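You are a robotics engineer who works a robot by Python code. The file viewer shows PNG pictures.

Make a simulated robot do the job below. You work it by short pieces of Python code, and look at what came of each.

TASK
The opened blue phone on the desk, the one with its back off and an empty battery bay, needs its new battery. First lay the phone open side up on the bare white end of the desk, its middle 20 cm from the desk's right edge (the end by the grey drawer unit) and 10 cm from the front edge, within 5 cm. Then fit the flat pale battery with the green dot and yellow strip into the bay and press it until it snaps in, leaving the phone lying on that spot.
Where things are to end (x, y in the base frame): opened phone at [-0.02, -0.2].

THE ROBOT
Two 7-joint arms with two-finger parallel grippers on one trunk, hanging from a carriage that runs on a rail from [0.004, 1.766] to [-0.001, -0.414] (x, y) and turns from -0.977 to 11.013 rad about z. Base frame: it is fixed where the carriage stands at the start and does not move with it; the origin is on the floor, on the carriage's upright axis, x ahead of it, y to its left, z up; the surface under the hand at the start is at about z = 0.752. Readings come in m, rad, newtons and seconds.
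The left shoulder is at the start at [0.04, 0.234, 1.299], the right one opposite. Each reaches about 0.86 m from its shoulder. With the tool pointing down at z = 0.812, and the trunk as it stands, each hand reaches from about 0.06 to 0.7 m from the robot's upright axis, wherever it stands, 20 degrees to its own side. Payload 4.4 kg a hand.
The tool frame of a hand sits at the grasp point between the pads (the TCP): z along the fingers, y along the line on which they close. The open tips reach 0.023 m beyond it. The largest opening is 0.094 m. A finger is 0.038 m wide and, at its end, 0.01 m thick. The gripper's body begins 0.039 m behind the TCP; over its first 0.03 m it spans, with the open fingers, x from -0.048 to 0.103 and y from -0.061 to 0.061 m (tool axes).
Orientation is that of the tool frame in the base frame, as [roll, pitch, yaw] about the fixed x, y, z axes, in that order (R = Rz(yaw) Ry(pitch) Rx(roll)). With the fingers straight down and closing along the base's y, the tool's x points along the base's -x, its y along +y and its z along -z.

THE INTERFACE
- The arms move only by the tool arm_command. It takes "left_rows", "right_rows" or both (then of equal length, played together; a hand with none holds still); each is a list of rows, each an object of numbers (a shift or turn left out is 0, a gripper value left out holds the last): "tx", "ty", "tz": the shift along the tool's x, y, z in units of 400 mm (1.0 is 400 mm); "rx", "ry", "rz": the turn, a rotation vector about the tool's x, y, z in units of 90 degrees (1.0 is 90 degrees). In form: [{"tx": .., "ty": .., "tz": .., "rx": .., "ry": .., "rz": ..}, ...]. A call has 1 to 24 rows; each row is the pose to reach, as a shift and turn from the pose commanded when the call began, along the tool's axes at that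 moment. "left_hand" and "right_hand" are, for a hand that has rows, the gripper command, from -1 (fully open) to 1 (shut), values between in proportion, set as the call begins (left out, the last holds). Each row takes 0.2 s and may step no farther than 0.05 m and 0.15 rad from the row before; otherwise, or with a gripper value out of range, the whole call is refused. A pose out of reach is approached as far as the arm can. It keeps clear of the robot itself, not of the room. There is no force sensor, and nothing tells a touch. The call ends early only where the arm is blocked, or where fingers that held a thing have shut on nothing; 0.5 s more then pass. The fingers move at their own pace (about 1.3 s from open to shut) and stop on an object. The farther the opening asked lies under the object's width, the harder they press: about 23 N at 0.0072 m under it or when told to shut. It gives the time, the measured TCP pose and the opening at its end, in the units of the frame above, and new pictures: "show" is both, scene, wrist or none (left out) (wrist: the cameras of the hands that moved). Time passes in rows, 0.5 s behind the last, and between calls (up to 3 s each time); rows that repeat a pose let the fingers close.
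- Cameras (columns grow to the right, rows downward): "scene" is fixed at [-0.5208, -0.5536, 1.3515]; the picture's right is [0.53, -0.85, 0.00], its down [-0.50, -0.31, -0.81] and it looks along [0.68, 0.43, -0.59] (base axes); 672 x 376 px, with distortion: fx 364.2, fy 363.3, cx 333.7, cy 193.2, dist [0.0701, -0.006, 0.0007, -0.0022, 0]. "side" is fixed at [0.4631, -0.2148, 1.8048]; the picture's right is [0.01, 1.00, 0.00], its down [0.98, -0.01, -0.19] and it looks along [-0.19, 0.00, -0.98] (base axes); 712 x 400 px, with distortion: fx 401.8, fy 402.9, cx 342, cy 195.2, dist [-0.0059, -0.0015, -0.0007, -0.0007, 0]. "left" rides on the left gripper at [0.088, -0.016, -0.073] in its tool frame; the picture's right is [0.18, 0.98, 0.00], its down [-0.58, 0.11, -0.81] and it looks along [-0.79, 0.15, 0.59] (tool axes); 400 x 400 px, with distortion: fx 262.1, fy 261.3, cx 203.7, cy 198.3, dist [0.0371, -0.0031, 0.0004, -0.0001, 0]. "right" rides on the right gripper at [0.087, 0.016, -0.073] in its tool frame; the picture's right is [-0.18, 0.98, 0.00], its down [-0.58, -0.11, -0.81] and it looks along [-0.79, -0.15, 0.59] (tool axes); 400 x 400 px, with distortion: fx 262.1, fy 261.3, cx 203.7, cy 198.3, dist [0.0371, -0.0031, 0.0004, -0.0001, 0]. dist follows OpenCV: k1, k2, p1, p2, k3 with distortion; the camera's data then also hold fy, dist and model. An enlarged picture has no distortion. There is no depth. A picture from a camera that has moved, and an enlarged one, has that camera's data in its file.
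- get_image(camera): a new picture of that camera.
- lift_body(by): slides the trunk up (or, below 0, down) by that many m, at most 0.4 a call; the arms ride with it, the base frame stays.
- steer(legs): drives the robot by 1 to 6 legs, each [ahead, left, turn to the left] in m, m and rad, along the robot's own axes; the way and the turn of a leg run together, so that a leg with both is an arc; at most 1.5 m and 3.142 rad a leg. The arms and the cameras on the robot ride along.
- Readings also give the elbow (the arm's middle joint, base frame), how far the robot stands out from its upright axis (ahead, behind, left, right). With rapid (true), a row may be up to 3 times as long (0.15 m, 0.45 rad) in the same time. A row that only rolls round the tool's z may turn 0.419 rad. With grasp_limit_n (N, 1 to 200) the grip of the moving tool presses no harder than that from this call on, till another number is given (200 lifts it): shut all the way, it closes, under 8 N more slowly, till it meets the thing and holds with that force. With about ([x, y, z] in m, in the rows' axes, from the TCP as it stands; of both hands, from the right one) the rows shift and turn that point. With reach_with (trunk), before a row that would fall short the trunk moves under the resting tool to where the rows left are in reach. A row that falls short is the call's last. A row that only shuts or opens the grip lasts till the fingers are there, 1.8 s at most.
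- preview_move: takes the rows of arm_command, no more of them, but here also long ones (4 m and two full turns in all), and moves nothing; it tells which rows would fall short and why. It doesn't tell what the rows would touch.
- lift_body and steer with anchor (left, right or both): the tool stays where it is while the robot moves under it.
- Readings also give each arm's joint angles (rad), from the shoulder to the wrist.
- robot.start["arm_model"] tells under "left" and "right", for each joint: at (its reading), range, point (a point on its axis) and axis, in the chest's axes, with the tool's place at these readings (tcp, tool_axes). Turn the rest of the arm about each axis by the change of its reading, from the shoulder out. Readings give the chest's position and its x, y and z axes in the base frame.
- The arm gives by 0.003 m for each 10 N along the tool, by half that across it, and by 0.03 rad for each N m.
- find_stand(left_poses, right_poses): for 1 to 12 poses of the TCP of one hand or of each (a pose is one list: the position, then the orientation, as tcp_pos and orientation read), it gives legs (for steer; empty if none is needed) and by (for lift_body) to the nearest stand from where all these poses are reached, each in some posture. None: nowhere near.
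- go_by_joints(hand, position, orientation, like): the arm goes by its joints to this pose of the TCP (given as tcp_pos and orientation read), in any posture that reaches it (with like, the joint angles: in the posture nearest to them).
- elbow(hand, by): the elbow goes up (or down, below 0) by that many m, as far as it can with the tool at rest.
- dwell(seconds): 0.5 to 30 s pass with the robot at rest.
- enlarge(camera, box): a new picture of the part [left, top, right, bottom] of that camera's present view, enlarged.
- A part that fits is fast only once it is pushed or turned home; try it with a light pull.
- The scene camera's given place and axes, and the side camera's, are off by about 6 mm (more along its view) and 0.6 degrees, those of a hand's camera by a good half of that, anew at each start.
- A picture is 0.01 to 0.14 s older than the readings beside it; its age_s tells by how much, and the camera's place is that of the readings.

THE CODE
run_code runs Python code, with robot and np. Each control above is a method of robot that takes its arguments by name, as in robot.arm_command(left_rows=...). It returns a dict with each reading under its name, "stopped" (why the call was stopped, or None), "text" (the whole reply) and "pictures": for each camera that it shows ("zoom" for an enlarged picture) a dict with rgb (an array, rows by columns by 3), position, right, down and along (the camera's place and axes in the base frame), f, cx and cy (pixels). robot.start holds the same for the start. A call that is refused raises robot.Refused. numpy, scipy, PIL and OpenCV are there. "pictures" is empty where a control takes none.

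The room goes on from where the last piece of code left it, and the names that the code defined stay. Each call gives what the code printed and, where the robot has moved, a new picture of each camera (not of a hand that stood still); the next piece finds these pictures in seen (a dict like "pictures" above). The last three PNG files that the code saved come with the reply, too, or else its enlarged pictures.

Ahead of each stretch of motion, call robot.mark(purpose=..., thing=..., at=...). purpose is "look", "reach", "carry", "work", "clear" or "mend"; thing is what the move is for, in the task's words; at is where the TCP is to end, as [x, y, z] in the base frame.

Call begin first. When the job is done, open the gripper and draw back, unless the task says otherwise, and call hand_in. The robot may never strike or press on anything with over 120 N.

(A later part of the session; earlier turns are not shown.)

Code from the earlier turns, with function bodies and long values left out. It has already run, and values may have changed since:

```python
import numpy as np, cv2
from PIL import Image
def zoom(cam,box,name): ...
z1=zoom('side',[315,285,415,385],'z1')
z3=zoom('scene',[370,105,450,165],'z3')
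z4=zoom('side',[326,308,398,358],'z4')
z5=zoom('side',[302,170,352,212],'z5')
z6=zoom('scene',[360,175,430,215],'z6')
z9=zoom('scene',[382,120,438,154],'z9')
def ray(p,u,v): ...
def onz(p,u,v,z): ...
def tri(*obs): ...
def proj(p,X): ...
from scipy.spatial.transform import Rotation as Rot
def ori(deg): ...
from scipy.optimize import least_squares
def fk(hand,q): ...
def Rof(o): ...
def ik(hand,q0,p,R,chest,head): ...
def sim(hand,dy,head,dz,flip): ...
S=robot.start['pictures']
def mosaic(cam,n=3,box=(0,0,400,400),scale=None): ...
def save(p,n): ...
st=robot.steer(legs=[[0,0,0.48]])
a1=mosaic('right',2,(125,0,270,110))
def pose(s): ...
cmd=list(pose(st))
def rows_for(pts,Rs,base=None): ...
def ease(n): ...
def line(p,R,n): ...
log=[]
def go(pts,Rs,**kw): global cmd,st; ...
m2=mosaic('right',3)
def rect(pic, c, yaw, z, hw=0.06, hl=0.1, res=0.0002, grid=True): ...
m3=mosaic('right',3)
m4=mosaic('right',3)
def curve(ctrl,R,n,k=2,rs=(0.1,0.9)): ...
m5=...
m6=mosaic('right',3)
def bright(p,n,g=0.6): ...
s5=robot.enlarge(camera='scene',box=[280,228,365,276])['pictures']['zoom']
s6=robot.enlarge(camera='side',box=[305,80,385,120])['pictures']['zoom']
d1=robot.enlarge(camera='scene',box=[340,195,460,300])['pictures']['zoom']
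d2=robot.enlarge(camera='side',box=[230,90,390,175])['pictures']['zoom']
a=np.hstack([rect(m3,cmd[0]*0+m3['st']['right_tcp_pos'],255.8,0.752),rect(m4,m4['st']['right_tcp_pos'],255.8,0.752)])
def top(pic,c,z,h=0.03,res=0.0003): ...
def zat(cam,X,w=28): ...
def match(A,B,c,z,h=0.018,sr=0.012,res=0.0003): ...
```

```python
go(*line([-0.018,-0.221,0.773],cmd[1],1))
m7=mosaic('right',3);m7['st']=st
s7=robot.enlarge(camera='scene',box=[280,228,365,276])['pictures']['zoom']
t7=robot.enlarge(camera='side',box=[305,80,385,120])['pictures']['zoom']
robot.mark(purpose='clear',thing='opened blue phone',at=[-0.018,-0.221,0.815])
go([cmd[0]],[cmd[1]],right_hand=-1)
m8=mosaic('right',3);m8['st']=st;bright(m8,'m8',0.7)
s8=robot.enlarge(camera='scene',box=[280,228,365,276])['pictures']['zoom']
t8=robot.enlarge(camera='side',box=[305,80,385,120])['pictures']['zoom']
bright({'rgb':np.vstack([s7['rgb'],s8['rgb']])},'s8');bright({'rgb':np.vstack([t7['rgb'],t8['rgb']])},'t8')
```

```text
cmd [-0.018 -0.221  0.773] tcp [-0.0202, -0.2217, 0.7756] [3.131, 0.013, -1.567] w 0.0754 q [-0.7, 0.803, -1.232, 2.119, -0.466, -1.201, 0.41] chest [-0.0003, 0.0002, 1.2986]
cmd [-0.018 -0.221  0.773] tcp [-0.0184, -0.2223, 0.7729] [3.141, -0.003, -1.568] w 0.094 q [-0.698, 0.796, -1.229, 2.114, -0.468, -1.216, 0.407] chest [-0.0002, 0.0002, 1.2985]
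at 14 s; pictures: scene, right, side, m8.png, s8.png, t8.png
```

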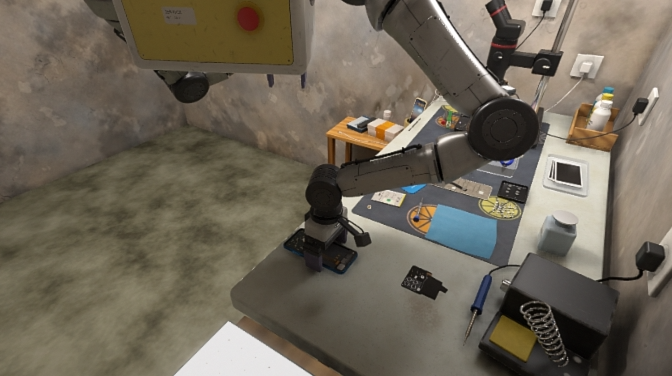

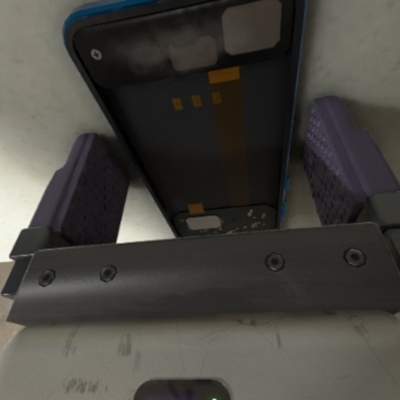

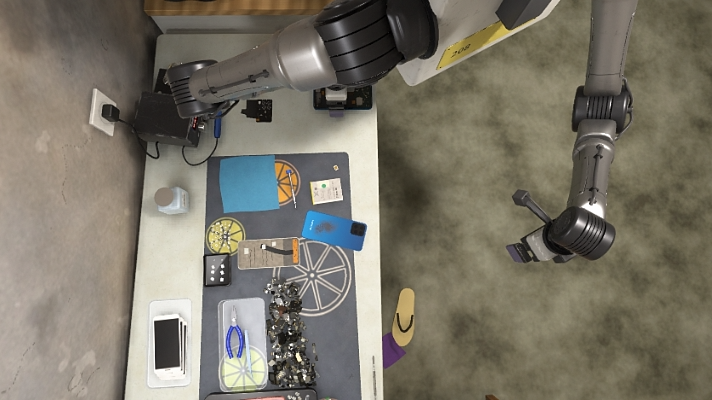

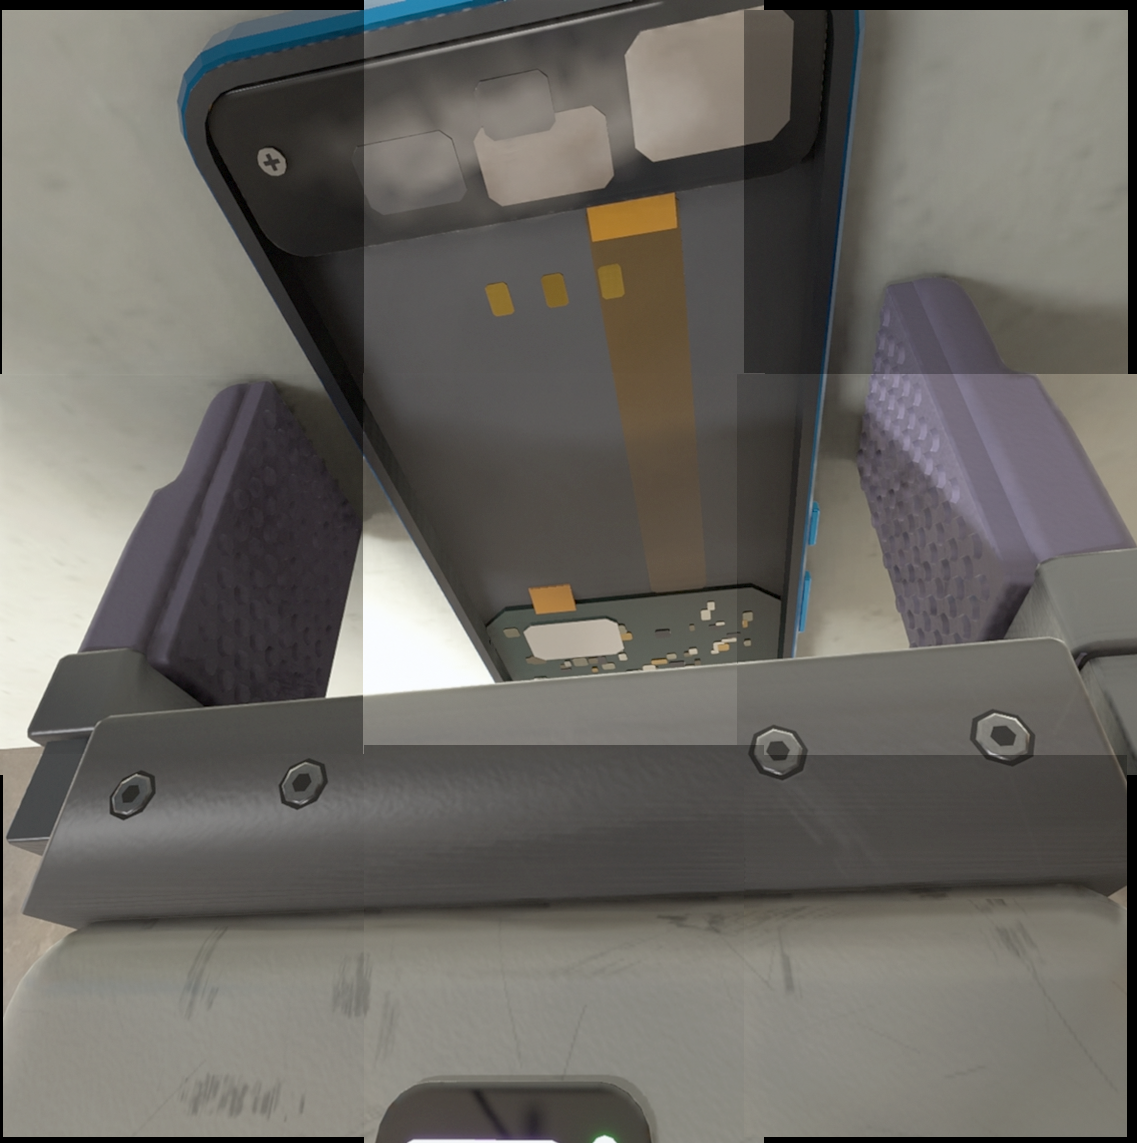

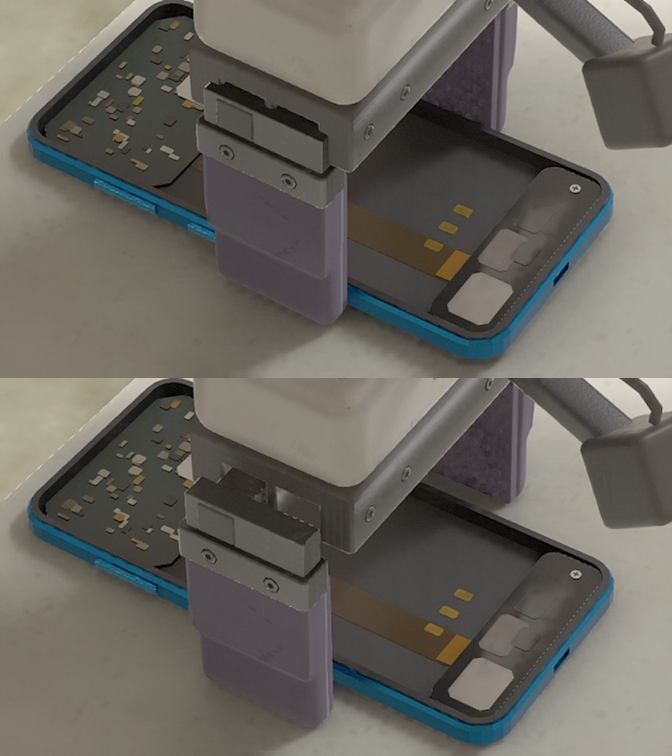

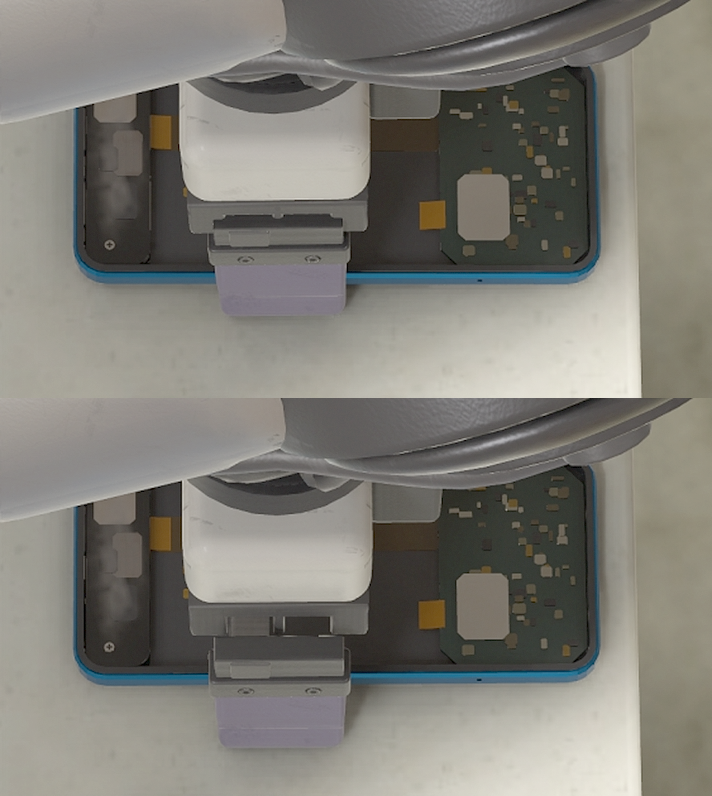

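```python
print('offset side->hand',onz(m8,552,599,0.756)-onz(t8,431.5,216,0.756))
pts,Rs=curve([[-0.018,-0.221,0.83],[0.12,-0.236,0.835],[0.248,-0.2505,0.835],[0.248,-0.2505,0.81]],Rof(ori(277.5)),13)
pv=robot.preview_move(right_rows=rows_for(pts,Rs))['text'];print(pv);print(np.array(pts)[:4])
if 'every row' in pv:
    robot.mark(purpose='reach',thing='flat pale battery',at=[0.248,-0.2505,0.7755])
    go(pts,Rs)
    m9=mosaic('right',3);m9['st']=st;save(m9,'m9')
    s9=robot.enlarge(camera='scene',box=[280,228,365,276])['pictures']['zoom'];bright(s9,'s9')
    Image.fromarray(rect(m9,cmd[0],277.5,0.756,0.07,0.07)).save('r9.png')
```

```text
offset side->hand [-0.0085 -0.0009  0.    ]
every row is in reach
[[-0.0178 -0.221   0.7796]
 [-0.0151 -0.2213  0.7941]
 [-0.0035 -0.2226  0.8138]
 [ 0.0235 -0.2255  0.8286]]
cmd [ 0.248  -0.2505  0.81  ] tcp [0.2461, -0.2533, 0.811] [3.14, 0.0, -1.442] w 0.094 q [-0.354, 1.283, -0.976, 2.299, 0.26, -1.019, 0.065] chest [-0.0003, 0.0002, 1.2986]
at 17 s; pictures: scene, right, side, m9.png, s9.png, r9.png
```

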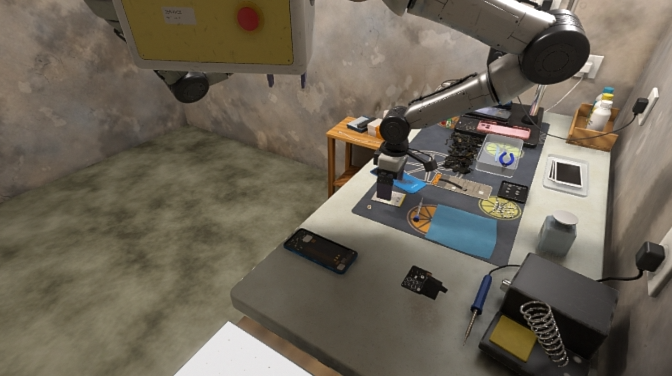

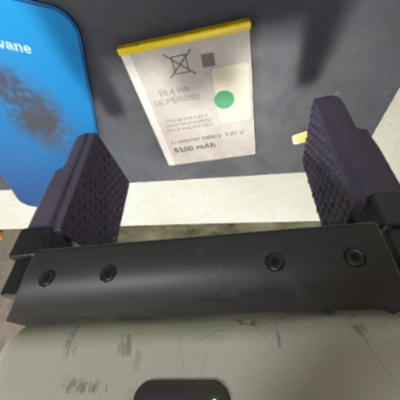

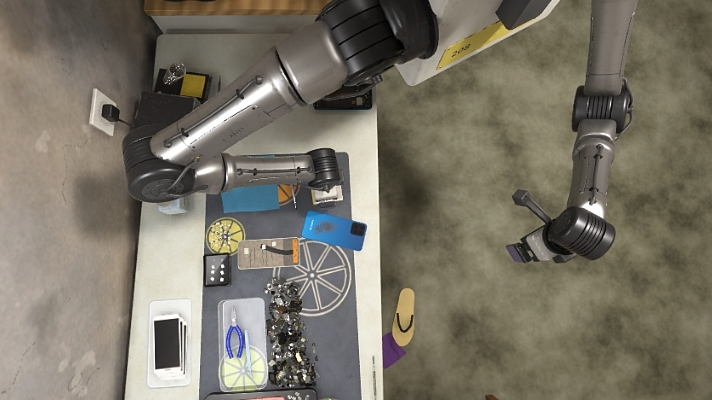

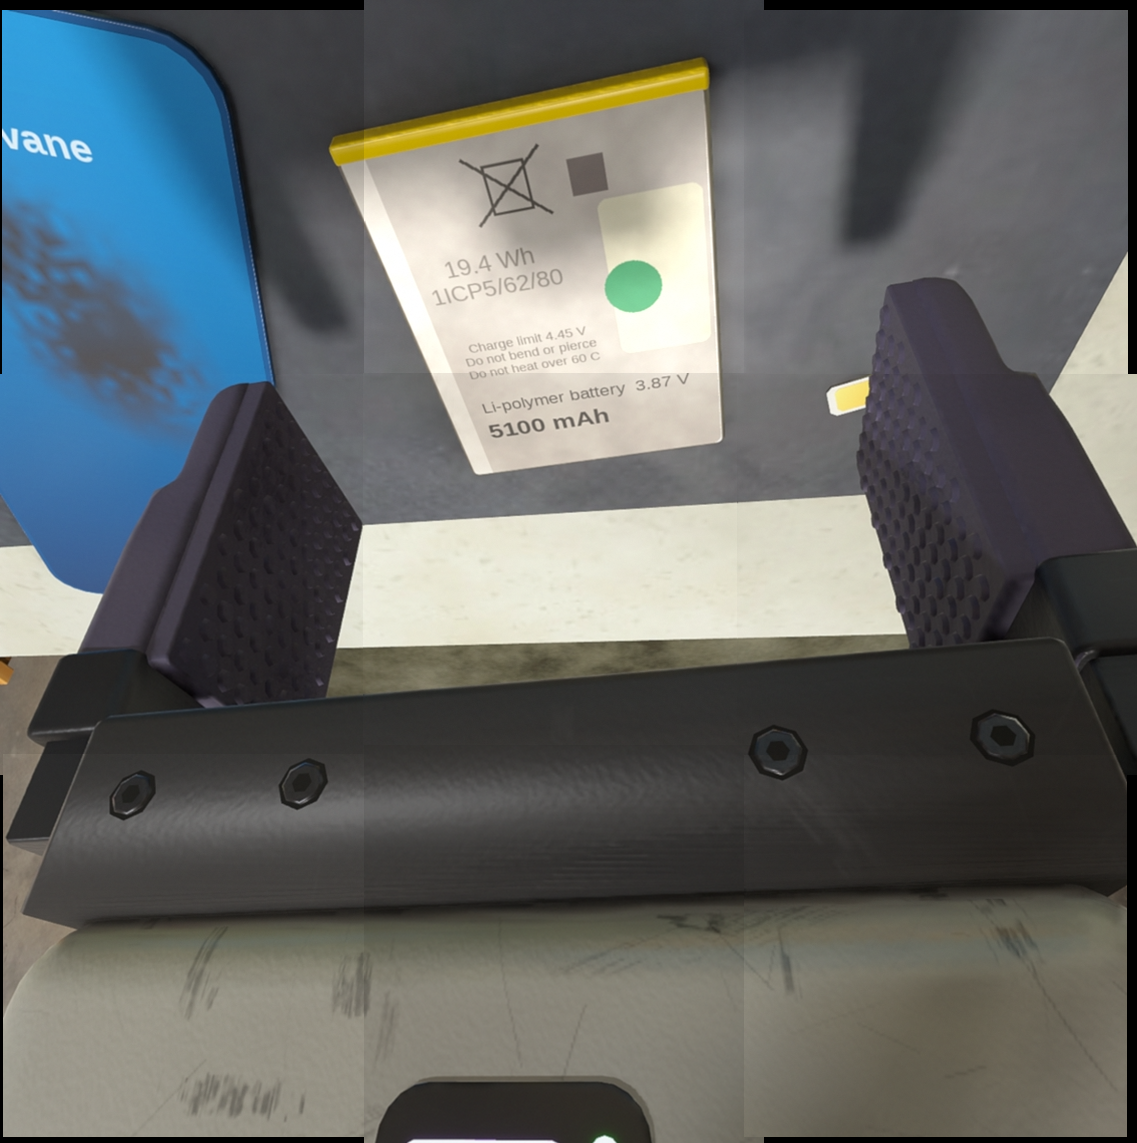

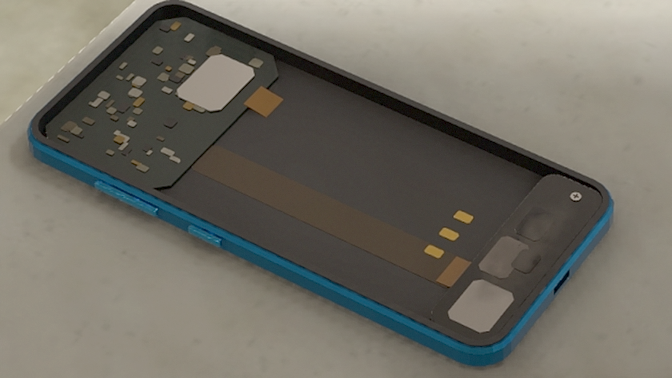

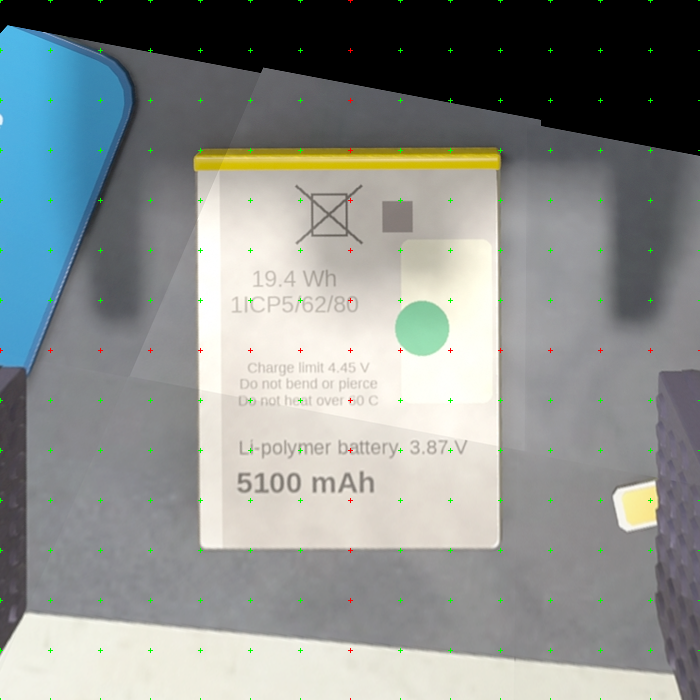

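```python
for n,m in [('m2',m2),('m3',m3),('m4',m4),('m5',m5),('m6',m6),('m7',m7),('m8',m8),('m9',m9)]:
    p,R=pose(m['st']);print(n,m['position'],R.T@(m['position']-p),R.T@m['along'])
def fkw(s):
    a,b,_=fk('right',np.array(s['right_joint angles']));Rc=np.array(s['chest axes']).T
    return Rc@a+s['chest position']
for c,s in log: print(c,np.array(s['right_tcp_pos'])-c,fkw(s)-c)
def crop(p,b,k=5,g=0.6):
    return cv2.resize((255*(p['rgb'][b[1]:b[3],b[0]:b[2]]/255.)**g).astype('u1'),None,fx=k,fy=k,interpolation=cv2.INTER_CUBIC)
Image.fromarray(np.hstack([crop(s8,(440,60,560,160)),crop(t8,(190,280,310,380))])).save('c1.png')
u1=robot.enlarge(camera='scene',box=[362,168,420,212])['pictures']['zoom'];bright(u1,'u1')
u2=robot.enlarge(camera='side',box=[295,160,360,220])['pictures']['zoom'];bright(u2,'u2')
```

```text
m2 [ 0.5728 -0.2562  0.8962] [ 0.0865  0.0164 -0.0713] [-0.7932 -0.1482  0.5906]
m3 [ 0.5702 -0.2592  0.8474] [ 0.0863  0.0144 -0.0719] [-0.7937 -0.146   0.5906]
m4 [ 0.5703 -0.2592  0.8473] [ 0.0862  0.0143 -0.0719] [-0.7938 -0.146   0.5905]
m5 [-0.0346 -0.3104  0.8592] [ 0.0871  0.0156 -0.0723] [-0.7917 -0.1489  0.5925]
m6 [-0.0347 -0.3078  0.8481] [ 0.0852  0.0143 -0.0733] [-0.7936 -0.1469  0.5904]
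m7 [-0.0333 -0.3099  0.8459] [ 0.0872  0.0142 -0.0713] [-0.7924 -0.1505  0.5913]
m8 [-0.0341 -0.3081  0.8452] [ 0.086  0.016 -0.072] [-0.7929 -0.1487  0.591 ]
m9 [ 0.2409 -0.3407  0.8838] [ 0.086   0.0165 -0.0728] [-0.7929 -0.1479  0.5913]
[ 0.607 -0.178  0.825] [ 0.0021  0.0017 -0.0004] [ 0.0014  0.0018 -0.0007]
[ 0.606  -0.1778  0.7765] [-0.0012 -0.0012 -0.0011] [-0.0005 -0.0005 -0.0011]
[ 0.606  -0.1778  0.7765] [-0.0012 -0.0012 -0.0012] [-0.0005 -0.0005 -0.0012]
[-0.018 -0.221  0.787] [-0.0016 -0.0022 -0.0001] [-0.0017 -0.002  -0.0005]
[-0.018 -0.221  0.775] [-0.003  -0.0013  0.    ] [-0.0021  0.0005  0.001 ]
[-0.018 -0.221  0.773] [-0.0022 -0.0007  0.0026] [-0.0025 -0.0008  0.0021]
[-0.018 -0.221  0.773] [-0.0004 -0.0013 -0.0001] [-0.0006 -0.0006  0.0002]
[ 0.248  -0.2505  0.81  ] [-0.0019 -0.0028  0.001 ] [-0.0028 -0.0014  0.0014]
at 17 s; pictures: c1.png, u1.png, u2.png
```

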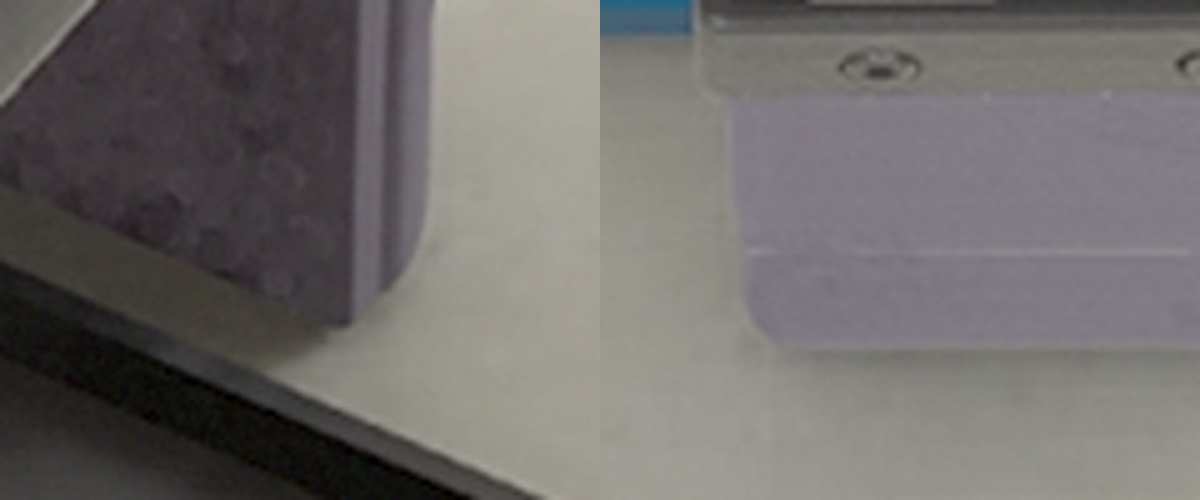

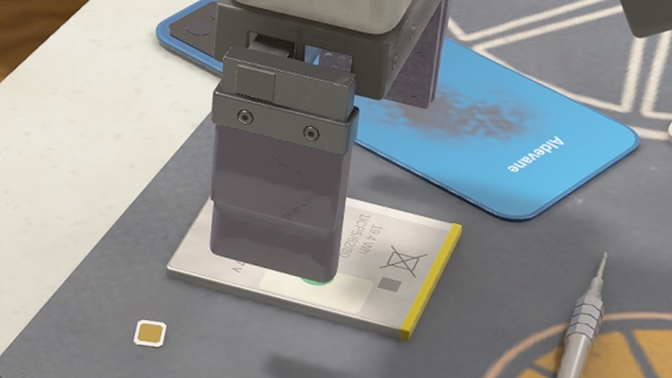

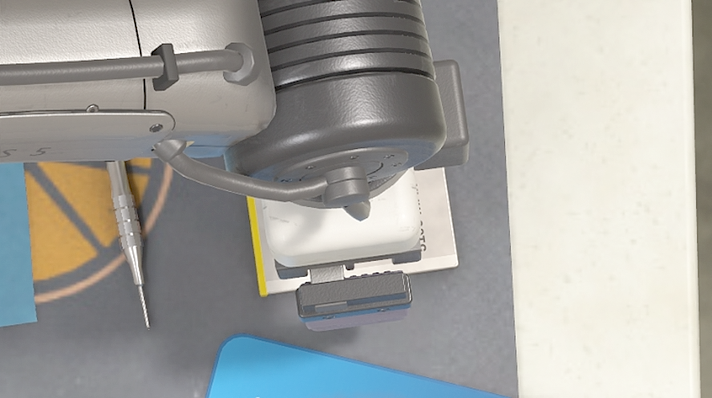

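```python
def pnp(pic,X,uv):
    R0=np.array([pic['right'],pic['down'],pic['along']])
    def mk(x):
        R=R0@Rot.from_rotvec(x[3:]).as_matrix();q=dict(pic);q.update(position=pic['position']+x[:3],right=R[0],down=R[1],along=R[2]);return q
    s=least_squares(lambda x:np.concatenate([proj(mk(x),a)-b for a,b in zip(X,uv)]),np.zeros(6))
    return mk(s.x),s.x,s.fun
F=[((325,149.5),(277,236),(633,286)),((248.5,178),(357,246.5),(587,174)),((256,226),(374,221),(507.5,187)),((476,75),(112,225.5),(722.5,442)),((507,286),(180,119.5),(477,475))]
XS=[onz(z6,*f[1],0.7462) for f in F];XD=[onz(z5,*f[0],0.7462) for f in F]
dd=np.mean(np.array(XS)-np.array(XD),0);print(np.array(XS)-np.array(XD))
q,x,res=pnp(m9,[a+dd for a in XD],[np.array(f[2]) for f in F]);print(x,res,q['position'][2]-0.7462)
print('tip',tri((q,270,382),(u1,429,108)))
# side+scene
def tipz(sp,suv,tp,tuv,yaw):
    ey=np.array([-np.sin(np.radians(yaw)),np.cos(np.radians(yaw)),0])
    zs=np.arange(0.73,0.8,0.0001);e=[abs((onz(tp,*tuv,z)+dd-0.01*ey-onz(sp,*suv,z))@ey) for z in zs];return zs[np.argmin(e)]
print(tipz(u1,(429,108),u2,(357,325),277.5),tipz(s8,(510,125),t8,(270,349),270))
print(tri((u1,436,100),(u2,306,330)),tri((s8,524,117),(t8,221,349)))
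```

```text
[[-0.002   0.006   0.    ]
 [-0.0022  0.0059  0.    ]
 [-0.0021  0.0046  0.    ]
 [-0.0017  0.0061  0.    ]
 [-0.0038  0.0052  0.    ]]
[-0.0029  0.0002 -0.0044  0.0151  0.0246  0.0086] [ 0.2387 -1.8872 -0.7483 -1.1629  0.8989  2.5906  0.549   1.0253 -1.0847
 -0.653 ] 0.13322889286262318
tip (array([ 0.2954, -0.2644,  0.7807]), [np.float64(0.001006590157622248), np.float64(0.0010065901576222572)])
0.7793999999999945 0.7410999999999988
(array([ 0.3061, -0.267 ,  0.7771]), [np.float64(0.0035178635490534134), np.float64(0.003517863549053452)]) (array([ 0.0375, -0.2422,  0.7375]), [np.float64(0.003228483799951477), np.float64(0.0032284837999514743)])
at 17 s; pictures: none, as the robot has not moved
```

```python
go(*line([0.2493,-0.248,0.7742],Rof(ori(277.6)),5),right_hand=1-2*0.075/0.094)
m10=mosaic('right',3);m10['st']=st;bright(m10,'m10',0.8)
u3=robot.enlarge(camera='scene',box=[365,178,415,214])['pictures']['zoom'];bright(u3,'u3',0.8)
u4=robot.enlarge(camera='side',box=[295,165,360,220])['pictures']['zoom'];bright(u4,'u4',0.8)
print(fkw(st),m10['position'])
```

```text
cmd [ 0.2493 -0.248   0.7742] tcp [0.2469, -0.25, 0.7745] [3.142, 0.0, -1.442] w 0.075 q [-0.335, 1.199, -0.988, 2.183, 0.255, -0.986, 0.019] chest [-0.0002, 0.0001, 1.2987]
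[ 0.2465 -0.2497  0.7748] [ 0.243  -0.3376  0.847 ]
at 19 s; pictures: scene, right, side, m10.png, u3.png, u4.png
```

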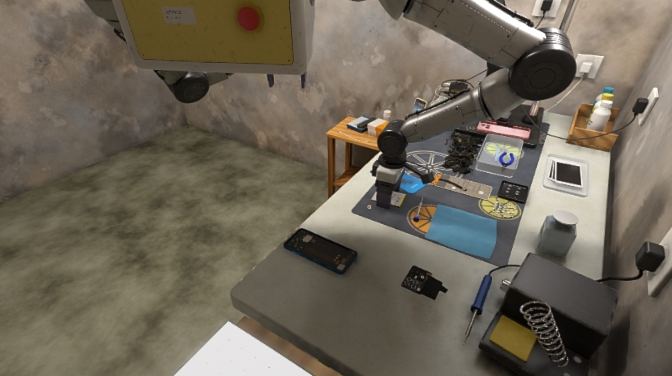

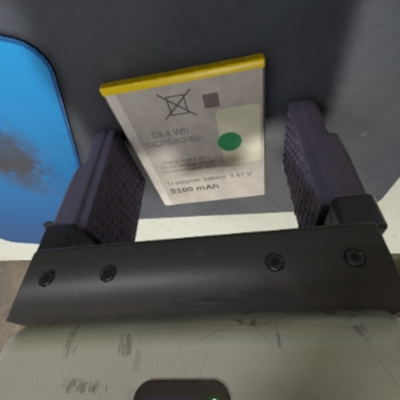

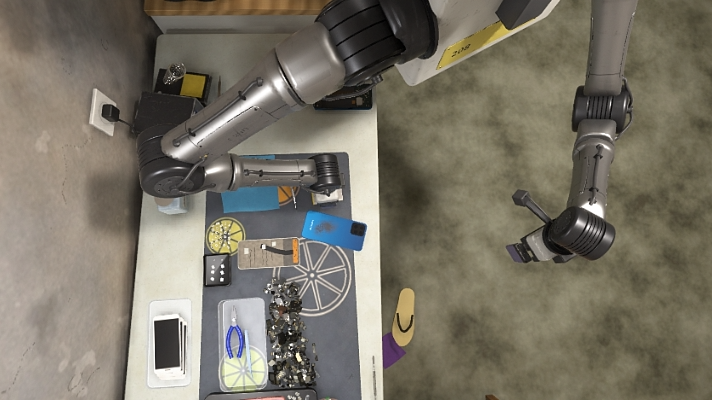

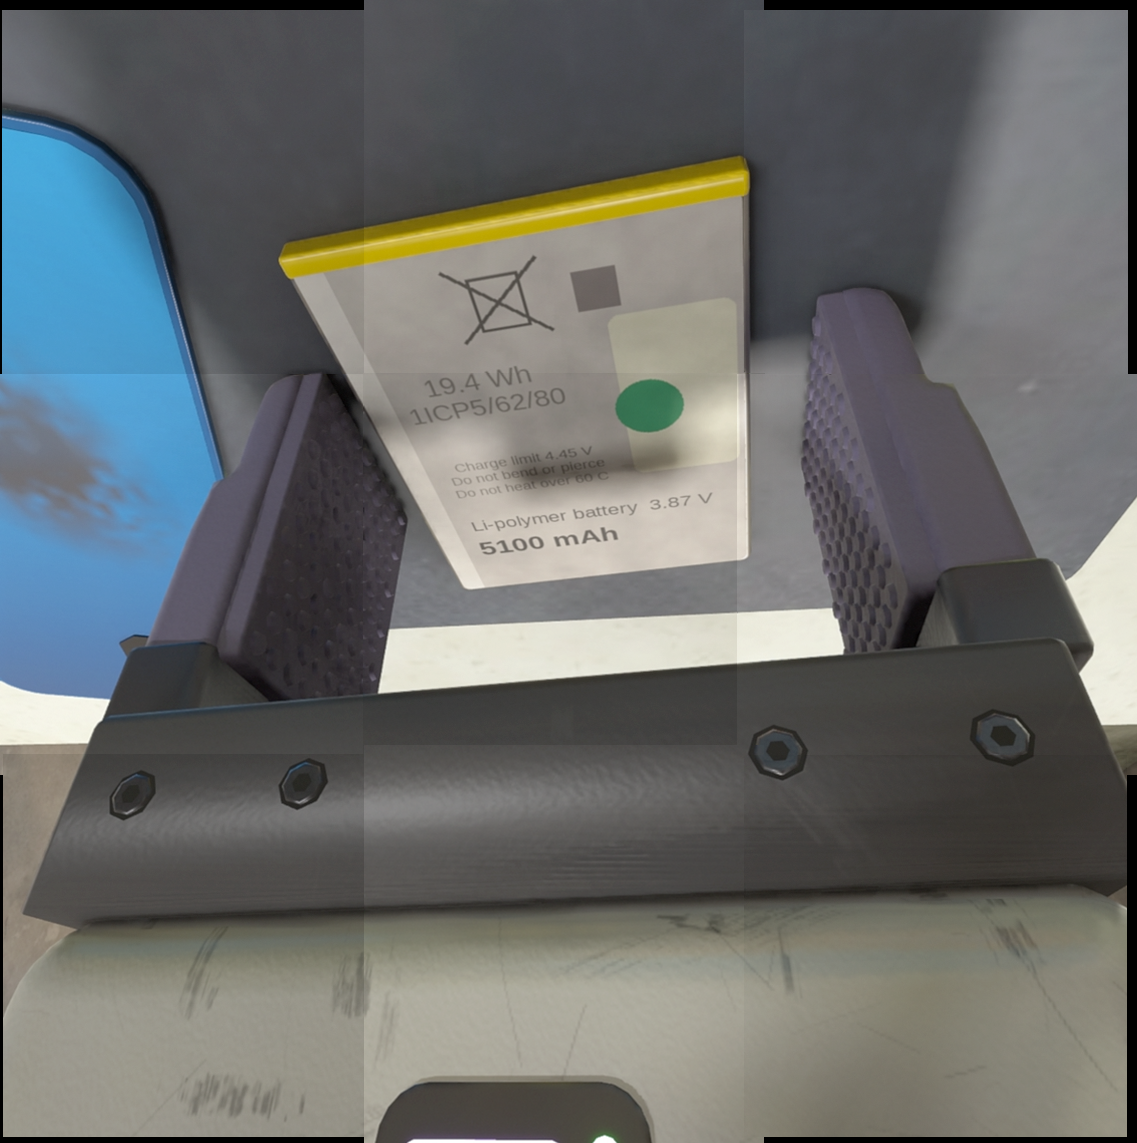

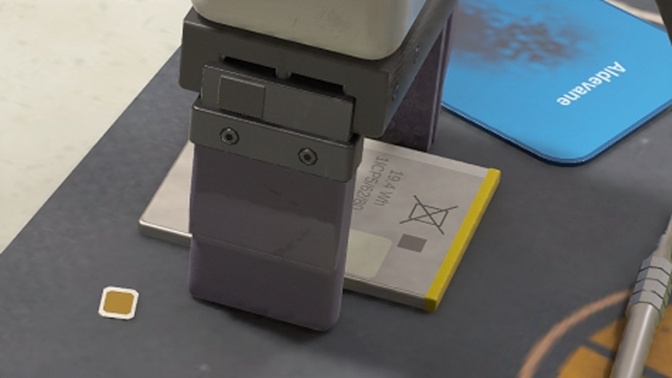

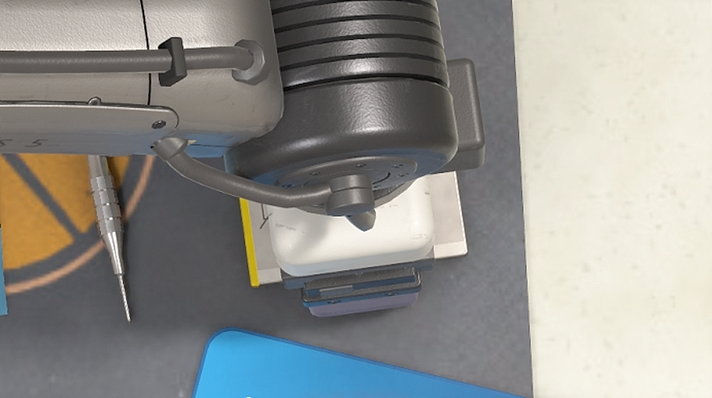

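```python
G=[(649.5,405.5),(595.5,289),(498.5,302),(749,558),(466,590)]
for f,g in zip(F,G): print(tri((m9,*f[2]),(m10,*g)))
q,x,res=pnp(m10,[a+dd for a in XD],[np.array(g) for g in G]);print(x,res,q['position'][2]-0.7462)
print(tri((q,860,288),(u3,336,325)))
for z in (0.751,0.752,0.753,0.754,0.755,0.756):
    print(z,'batt w',np.linalg.norm(onz(m10,293,278,z)-onz(m10,748.5,195,z)).round(4),np.linalg.norm(onz(m10,465,587,z)-onz(m10,748.5,555,z)).round(4),'tips',np.linalg.norm(onz(m10,325,374,z)-onz(m10,818,296,z)).round(4))
```

```text
(array([ 0.235 , -0.2571,  0.7565]), [np.float64(0.0006634142675930125), np.float64(0.0006634142675929583)])
(array([ 0.2428, -0.2799,  0.7593]), [np.float64(0.0006423138119966739), np.float64(0.0006423138119966892)])
(array([ 0.2558, -0.2788,  0.7597]), [np.float64(0.0005044087348718867), np.float64(0.0005044087348718543)])
(array([ 0.2134, -0.2125,  0.7537]), [np.float64(0.0007040808779387397), np.float64(0.0007040808779387729)])
(array([ 0.2729, -0.2071,  0.7558]), [np.float64(0.0006298986076740647), np.float64(0.0006298986076740901)])
[-0.0021 -0.0022 -0.006   0.0037  0.0159  0.0062] [ 0.2781 -1.8854 -0.6071 -1.8387  0.7595  3.192   0.3313  1.3104 -0.9412
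 -0.8506] 0.09479157214626743
(array([ 0.2052, -0.2744,  0.7433]), [np.float64(0.0002529767958629289), np.float64(0.0002529767958628919)])
0.751 batt w 0.0632 0.0622 tips 0.0762
0.752 batt w 0.0626 0.0615 tips 0.0754
0.753 batt w 0.0619 0.0609 tips 0.0746
0.754 batt w 0.0613 0.0602 tips 0.0738
0.755 batt w 0.0606 0.0596 tips 0.073
0.756 batt w 0.0599 0.0589 tips 0.0722
at 19 s; pictures: none, as the robot has not moved
```

```python
tp=np.array([0.2503,-0.2479,0.7733])
go([tp]*3,[cmd[1]]*3,right_hand=1)
m11=mosaic('right',3);m11['st']=st;bright(m11,'m11',0.8)
u5=robot.enlarge(camera='scene',box=[365,178,415,214])['pictures']['zoom'];bright(u5,'u5',0.8)
print(fkw(st),m11['position'])
```

```text
cmd [ 0.2503 -0.2479  0.7733] tcp [0.2491, -0.2498, 0.7745] [-3.14, 0.0, -1.438] w 0.0611 q [-0.332, 1.199, -0.988, 2.183, 0.257, -0.986, 0.014] chest [-0.0002, -0.0002, 1.2986]
[ 0.2477 -0.2495  0.775 ] [ 0.2451 -0.3372  0.8465]
at 20 s; pictures: scene, right, side, m11.png, u5.png
```

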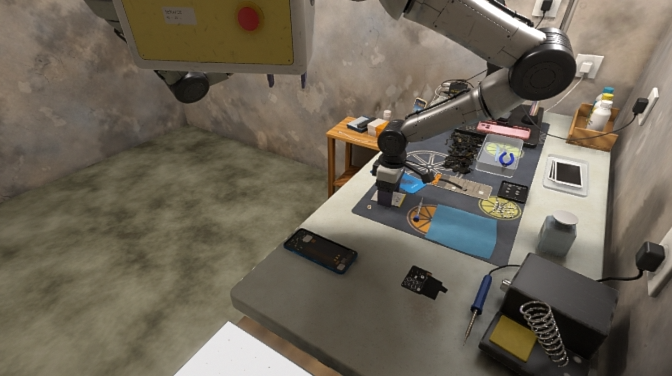

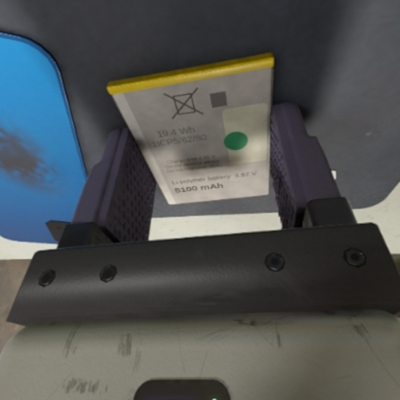

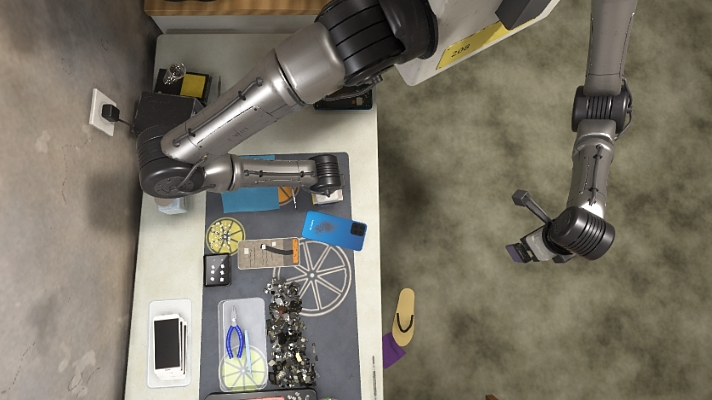

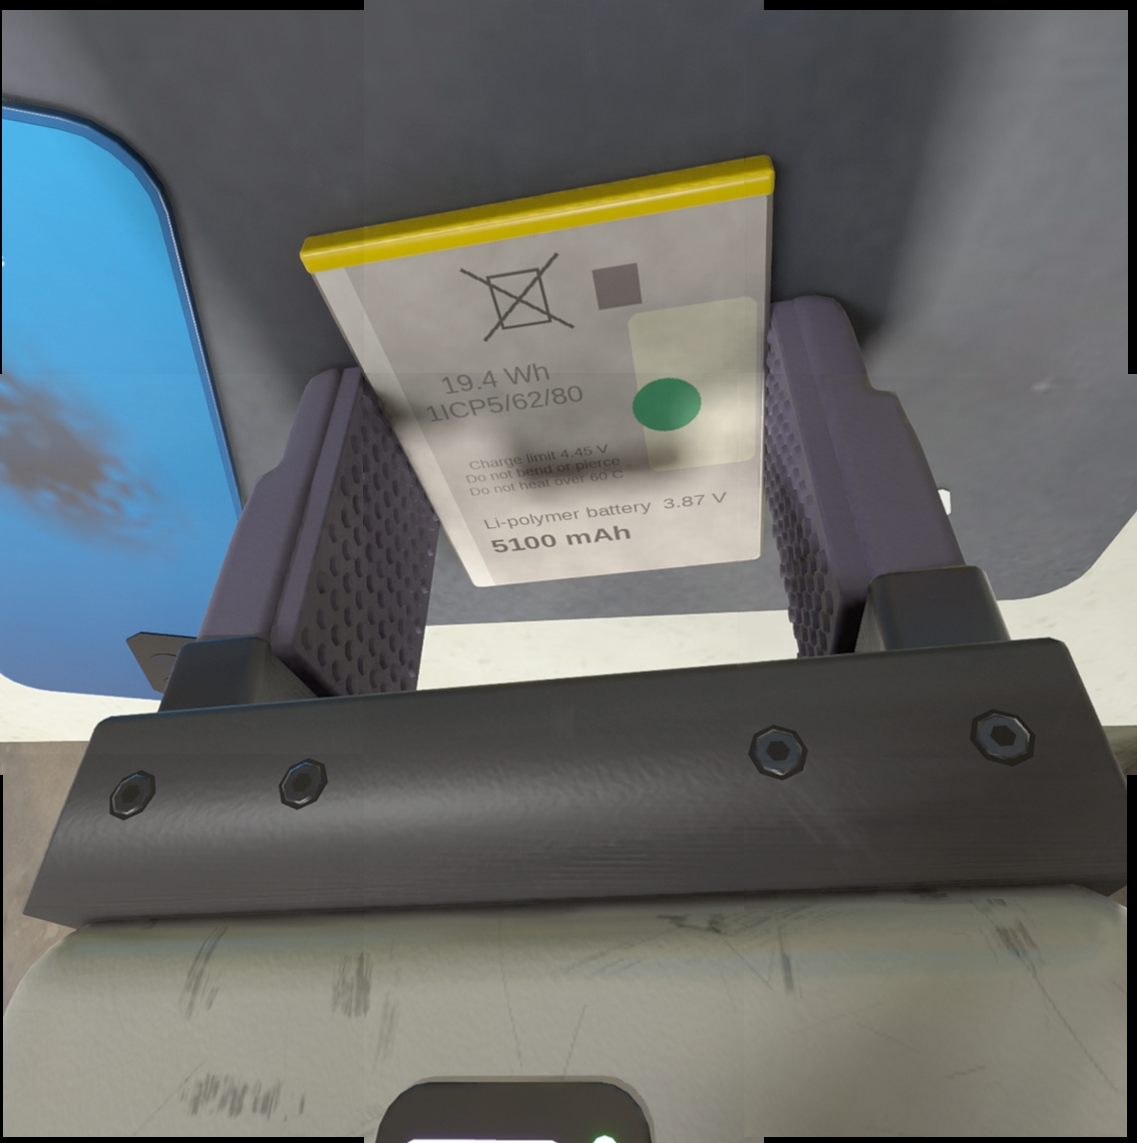

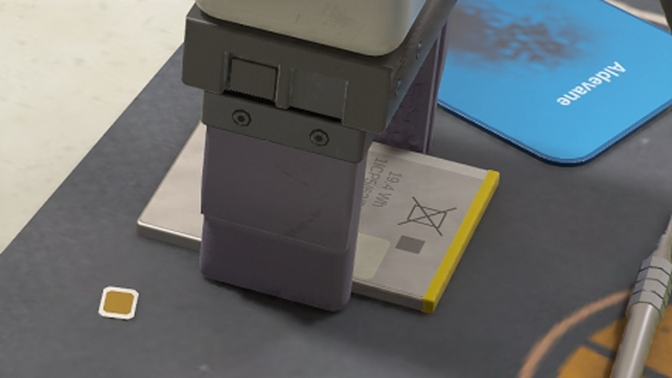

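```python
pts,Rs=curve([[0.2503,-0.2479,0.825],[0.12,-0.233,0.825],[-0.018,-0.2172,0.825],[-0.018,-0.2172,0.788]],Rof(ori(270)),14)
pv=robot.preview_move(right_rows=rows_for(pts,Rs))['text'];print(pv)
if 'every row' in pv:
    robot.mark(purpose='carry',thing='flat pale battery',at=[-0.018,-0.2172,0.781])
    go(pts,Rs)
    m12=mosaic('right',3);m12['st']=st;bright(m12,'m12',0.7)
    s12=robot.enlarge(camera='scene',box=[280,228,365,276])['pictures']['zoom'];bright(s12,'s12')
    t12=robot.enlarge(camera='side',box=[305,80,385,120])['pictures']['zoom'];bright(t12,'t12')
    print(fkw(st),m12['position'])
```

```text
every row is in reach
cmd [-0.018  -0.2172  0.788 ] tcp [-0.018, -0.218, 0.789] [3.138, -0.003, -1.573] w 0.0611 q [-0.717, 0.803, -1.223, 2.166, -0.469, -1.25, 0.391] chest [-0.0003, 0.0002, 1.2989]
[-0.0184 -0.2177  0.7893] [-0.0329 -0.3047  0.8615]
at 23 s; pictures: scene, right, side, m12.png, s12.png, t12.png
```

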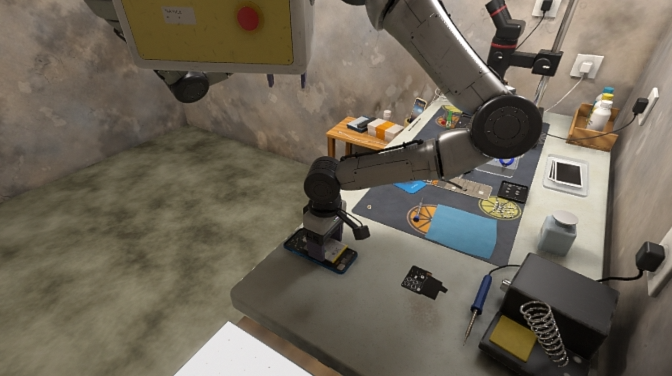

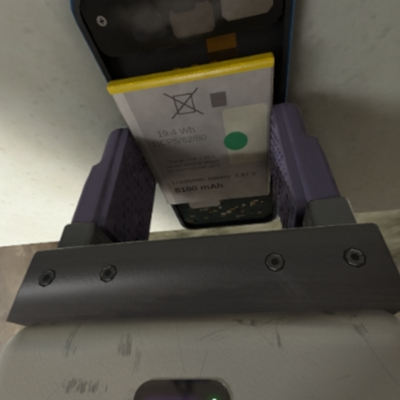

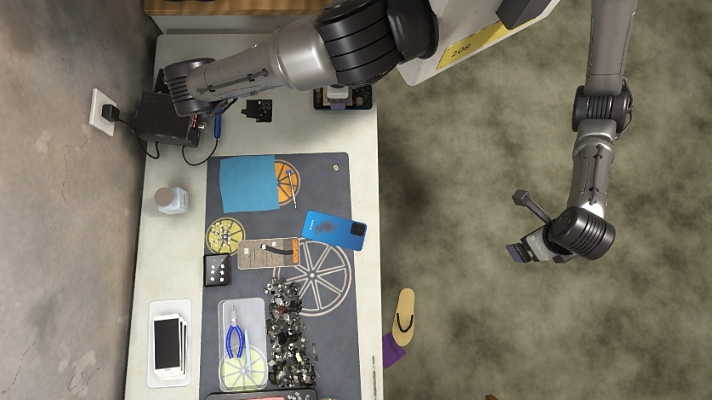

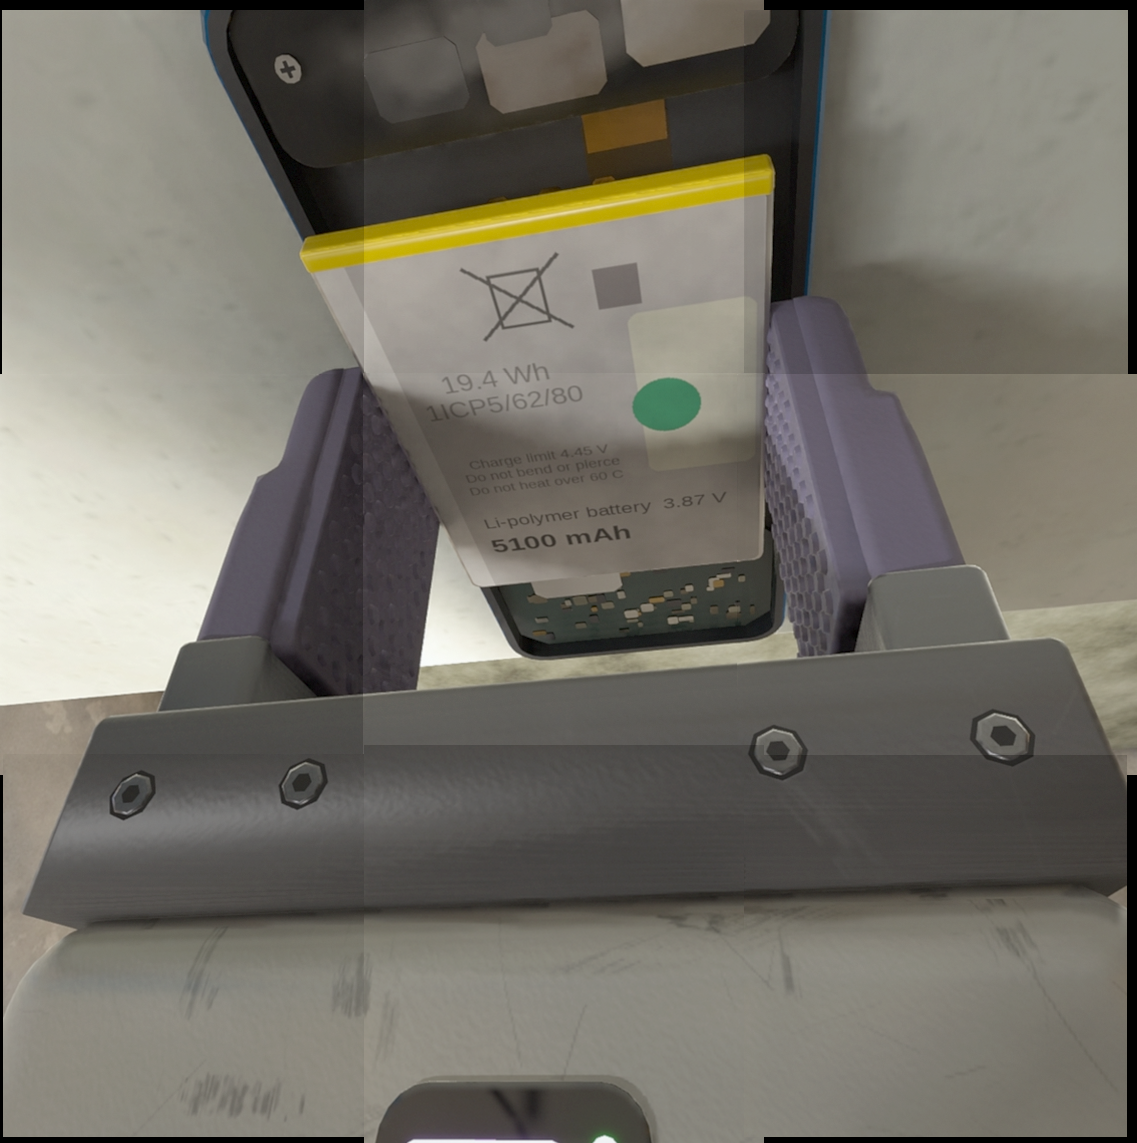

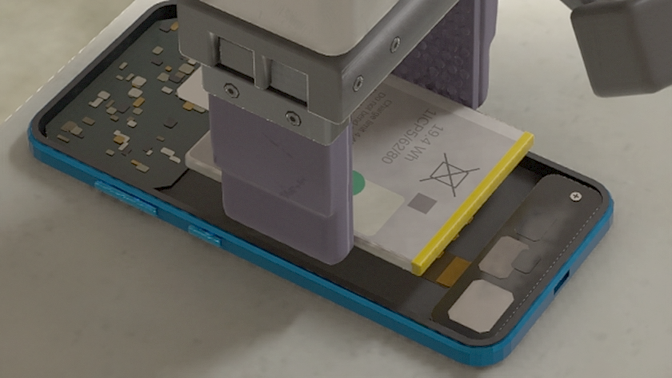

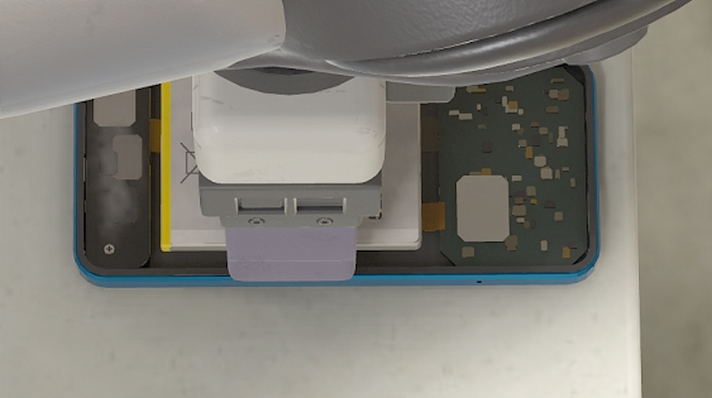

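```python
c=np.array([-0.018,-0.218,0])
a=np.hstack([rect(m12,c,270,0.7575,0.05,0.11),rect(m12,c,270,0.7685,0.05,0.11)])
Image.fromarray(a).save('r12.png')
t13=robot.enlarge(camera='side',box=[308,84,378,116])['pictures']['zoom']
print('yellow corner',tri((s12,535,134.5),(t12,161.5,245)))
print('screw',tri((s12,575.5,196.5),(t12,109,248.5)))
print('orange',tri((s9,264,101.5),(t8,431.5,216)))
print('shield',tri((s9,216,83),(t12,482.5,208.5)))
print('contacts',[onz(s9,*k,0.7428)-dd/2 for k in [(434,251.5),(449,234),(463.5,217)]])
print('bat corners',[onz(s12,*k,0.7605)-dd/2 for k in [(535,134.5),(421,267.5),(184,154)]])
```

```text
yellow corner (array([ 0.0124, -0.2601,  0.7602]), [np.float64(0.0030585730910161362), np.float64(0.0030585730910160885)])
screw (array([ 0.0079, -0.2769,  0.7476]), [np.float64(0.003283412631848009), np.float64(0.003283412631847992)])
orange (array([-0.0042, -0.1752,  0.7435]), [np.float64(0.0034925203418536273), np.float64(0.003492520341853681)])
shield (array([-0.0063, -0.159 ,  0.7445]), [np.float64(0.003643541153520019), np.float64(0.0036435411535199877)])
contacts [array([-0.0283, -0.2508,  0.7428]), array([-0.0202, -0.2508,  0.7428]), array([-0.0122, -0.2508,  0.7428])]
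bat corners [array([ 0.0124, -0.26  ,  0.7605]), array([-0.0496, -0.2598,  0.7605]), array([-0.0487, -0.178 ,  0.7605])]
at 23 s; pictures: r12.png
```

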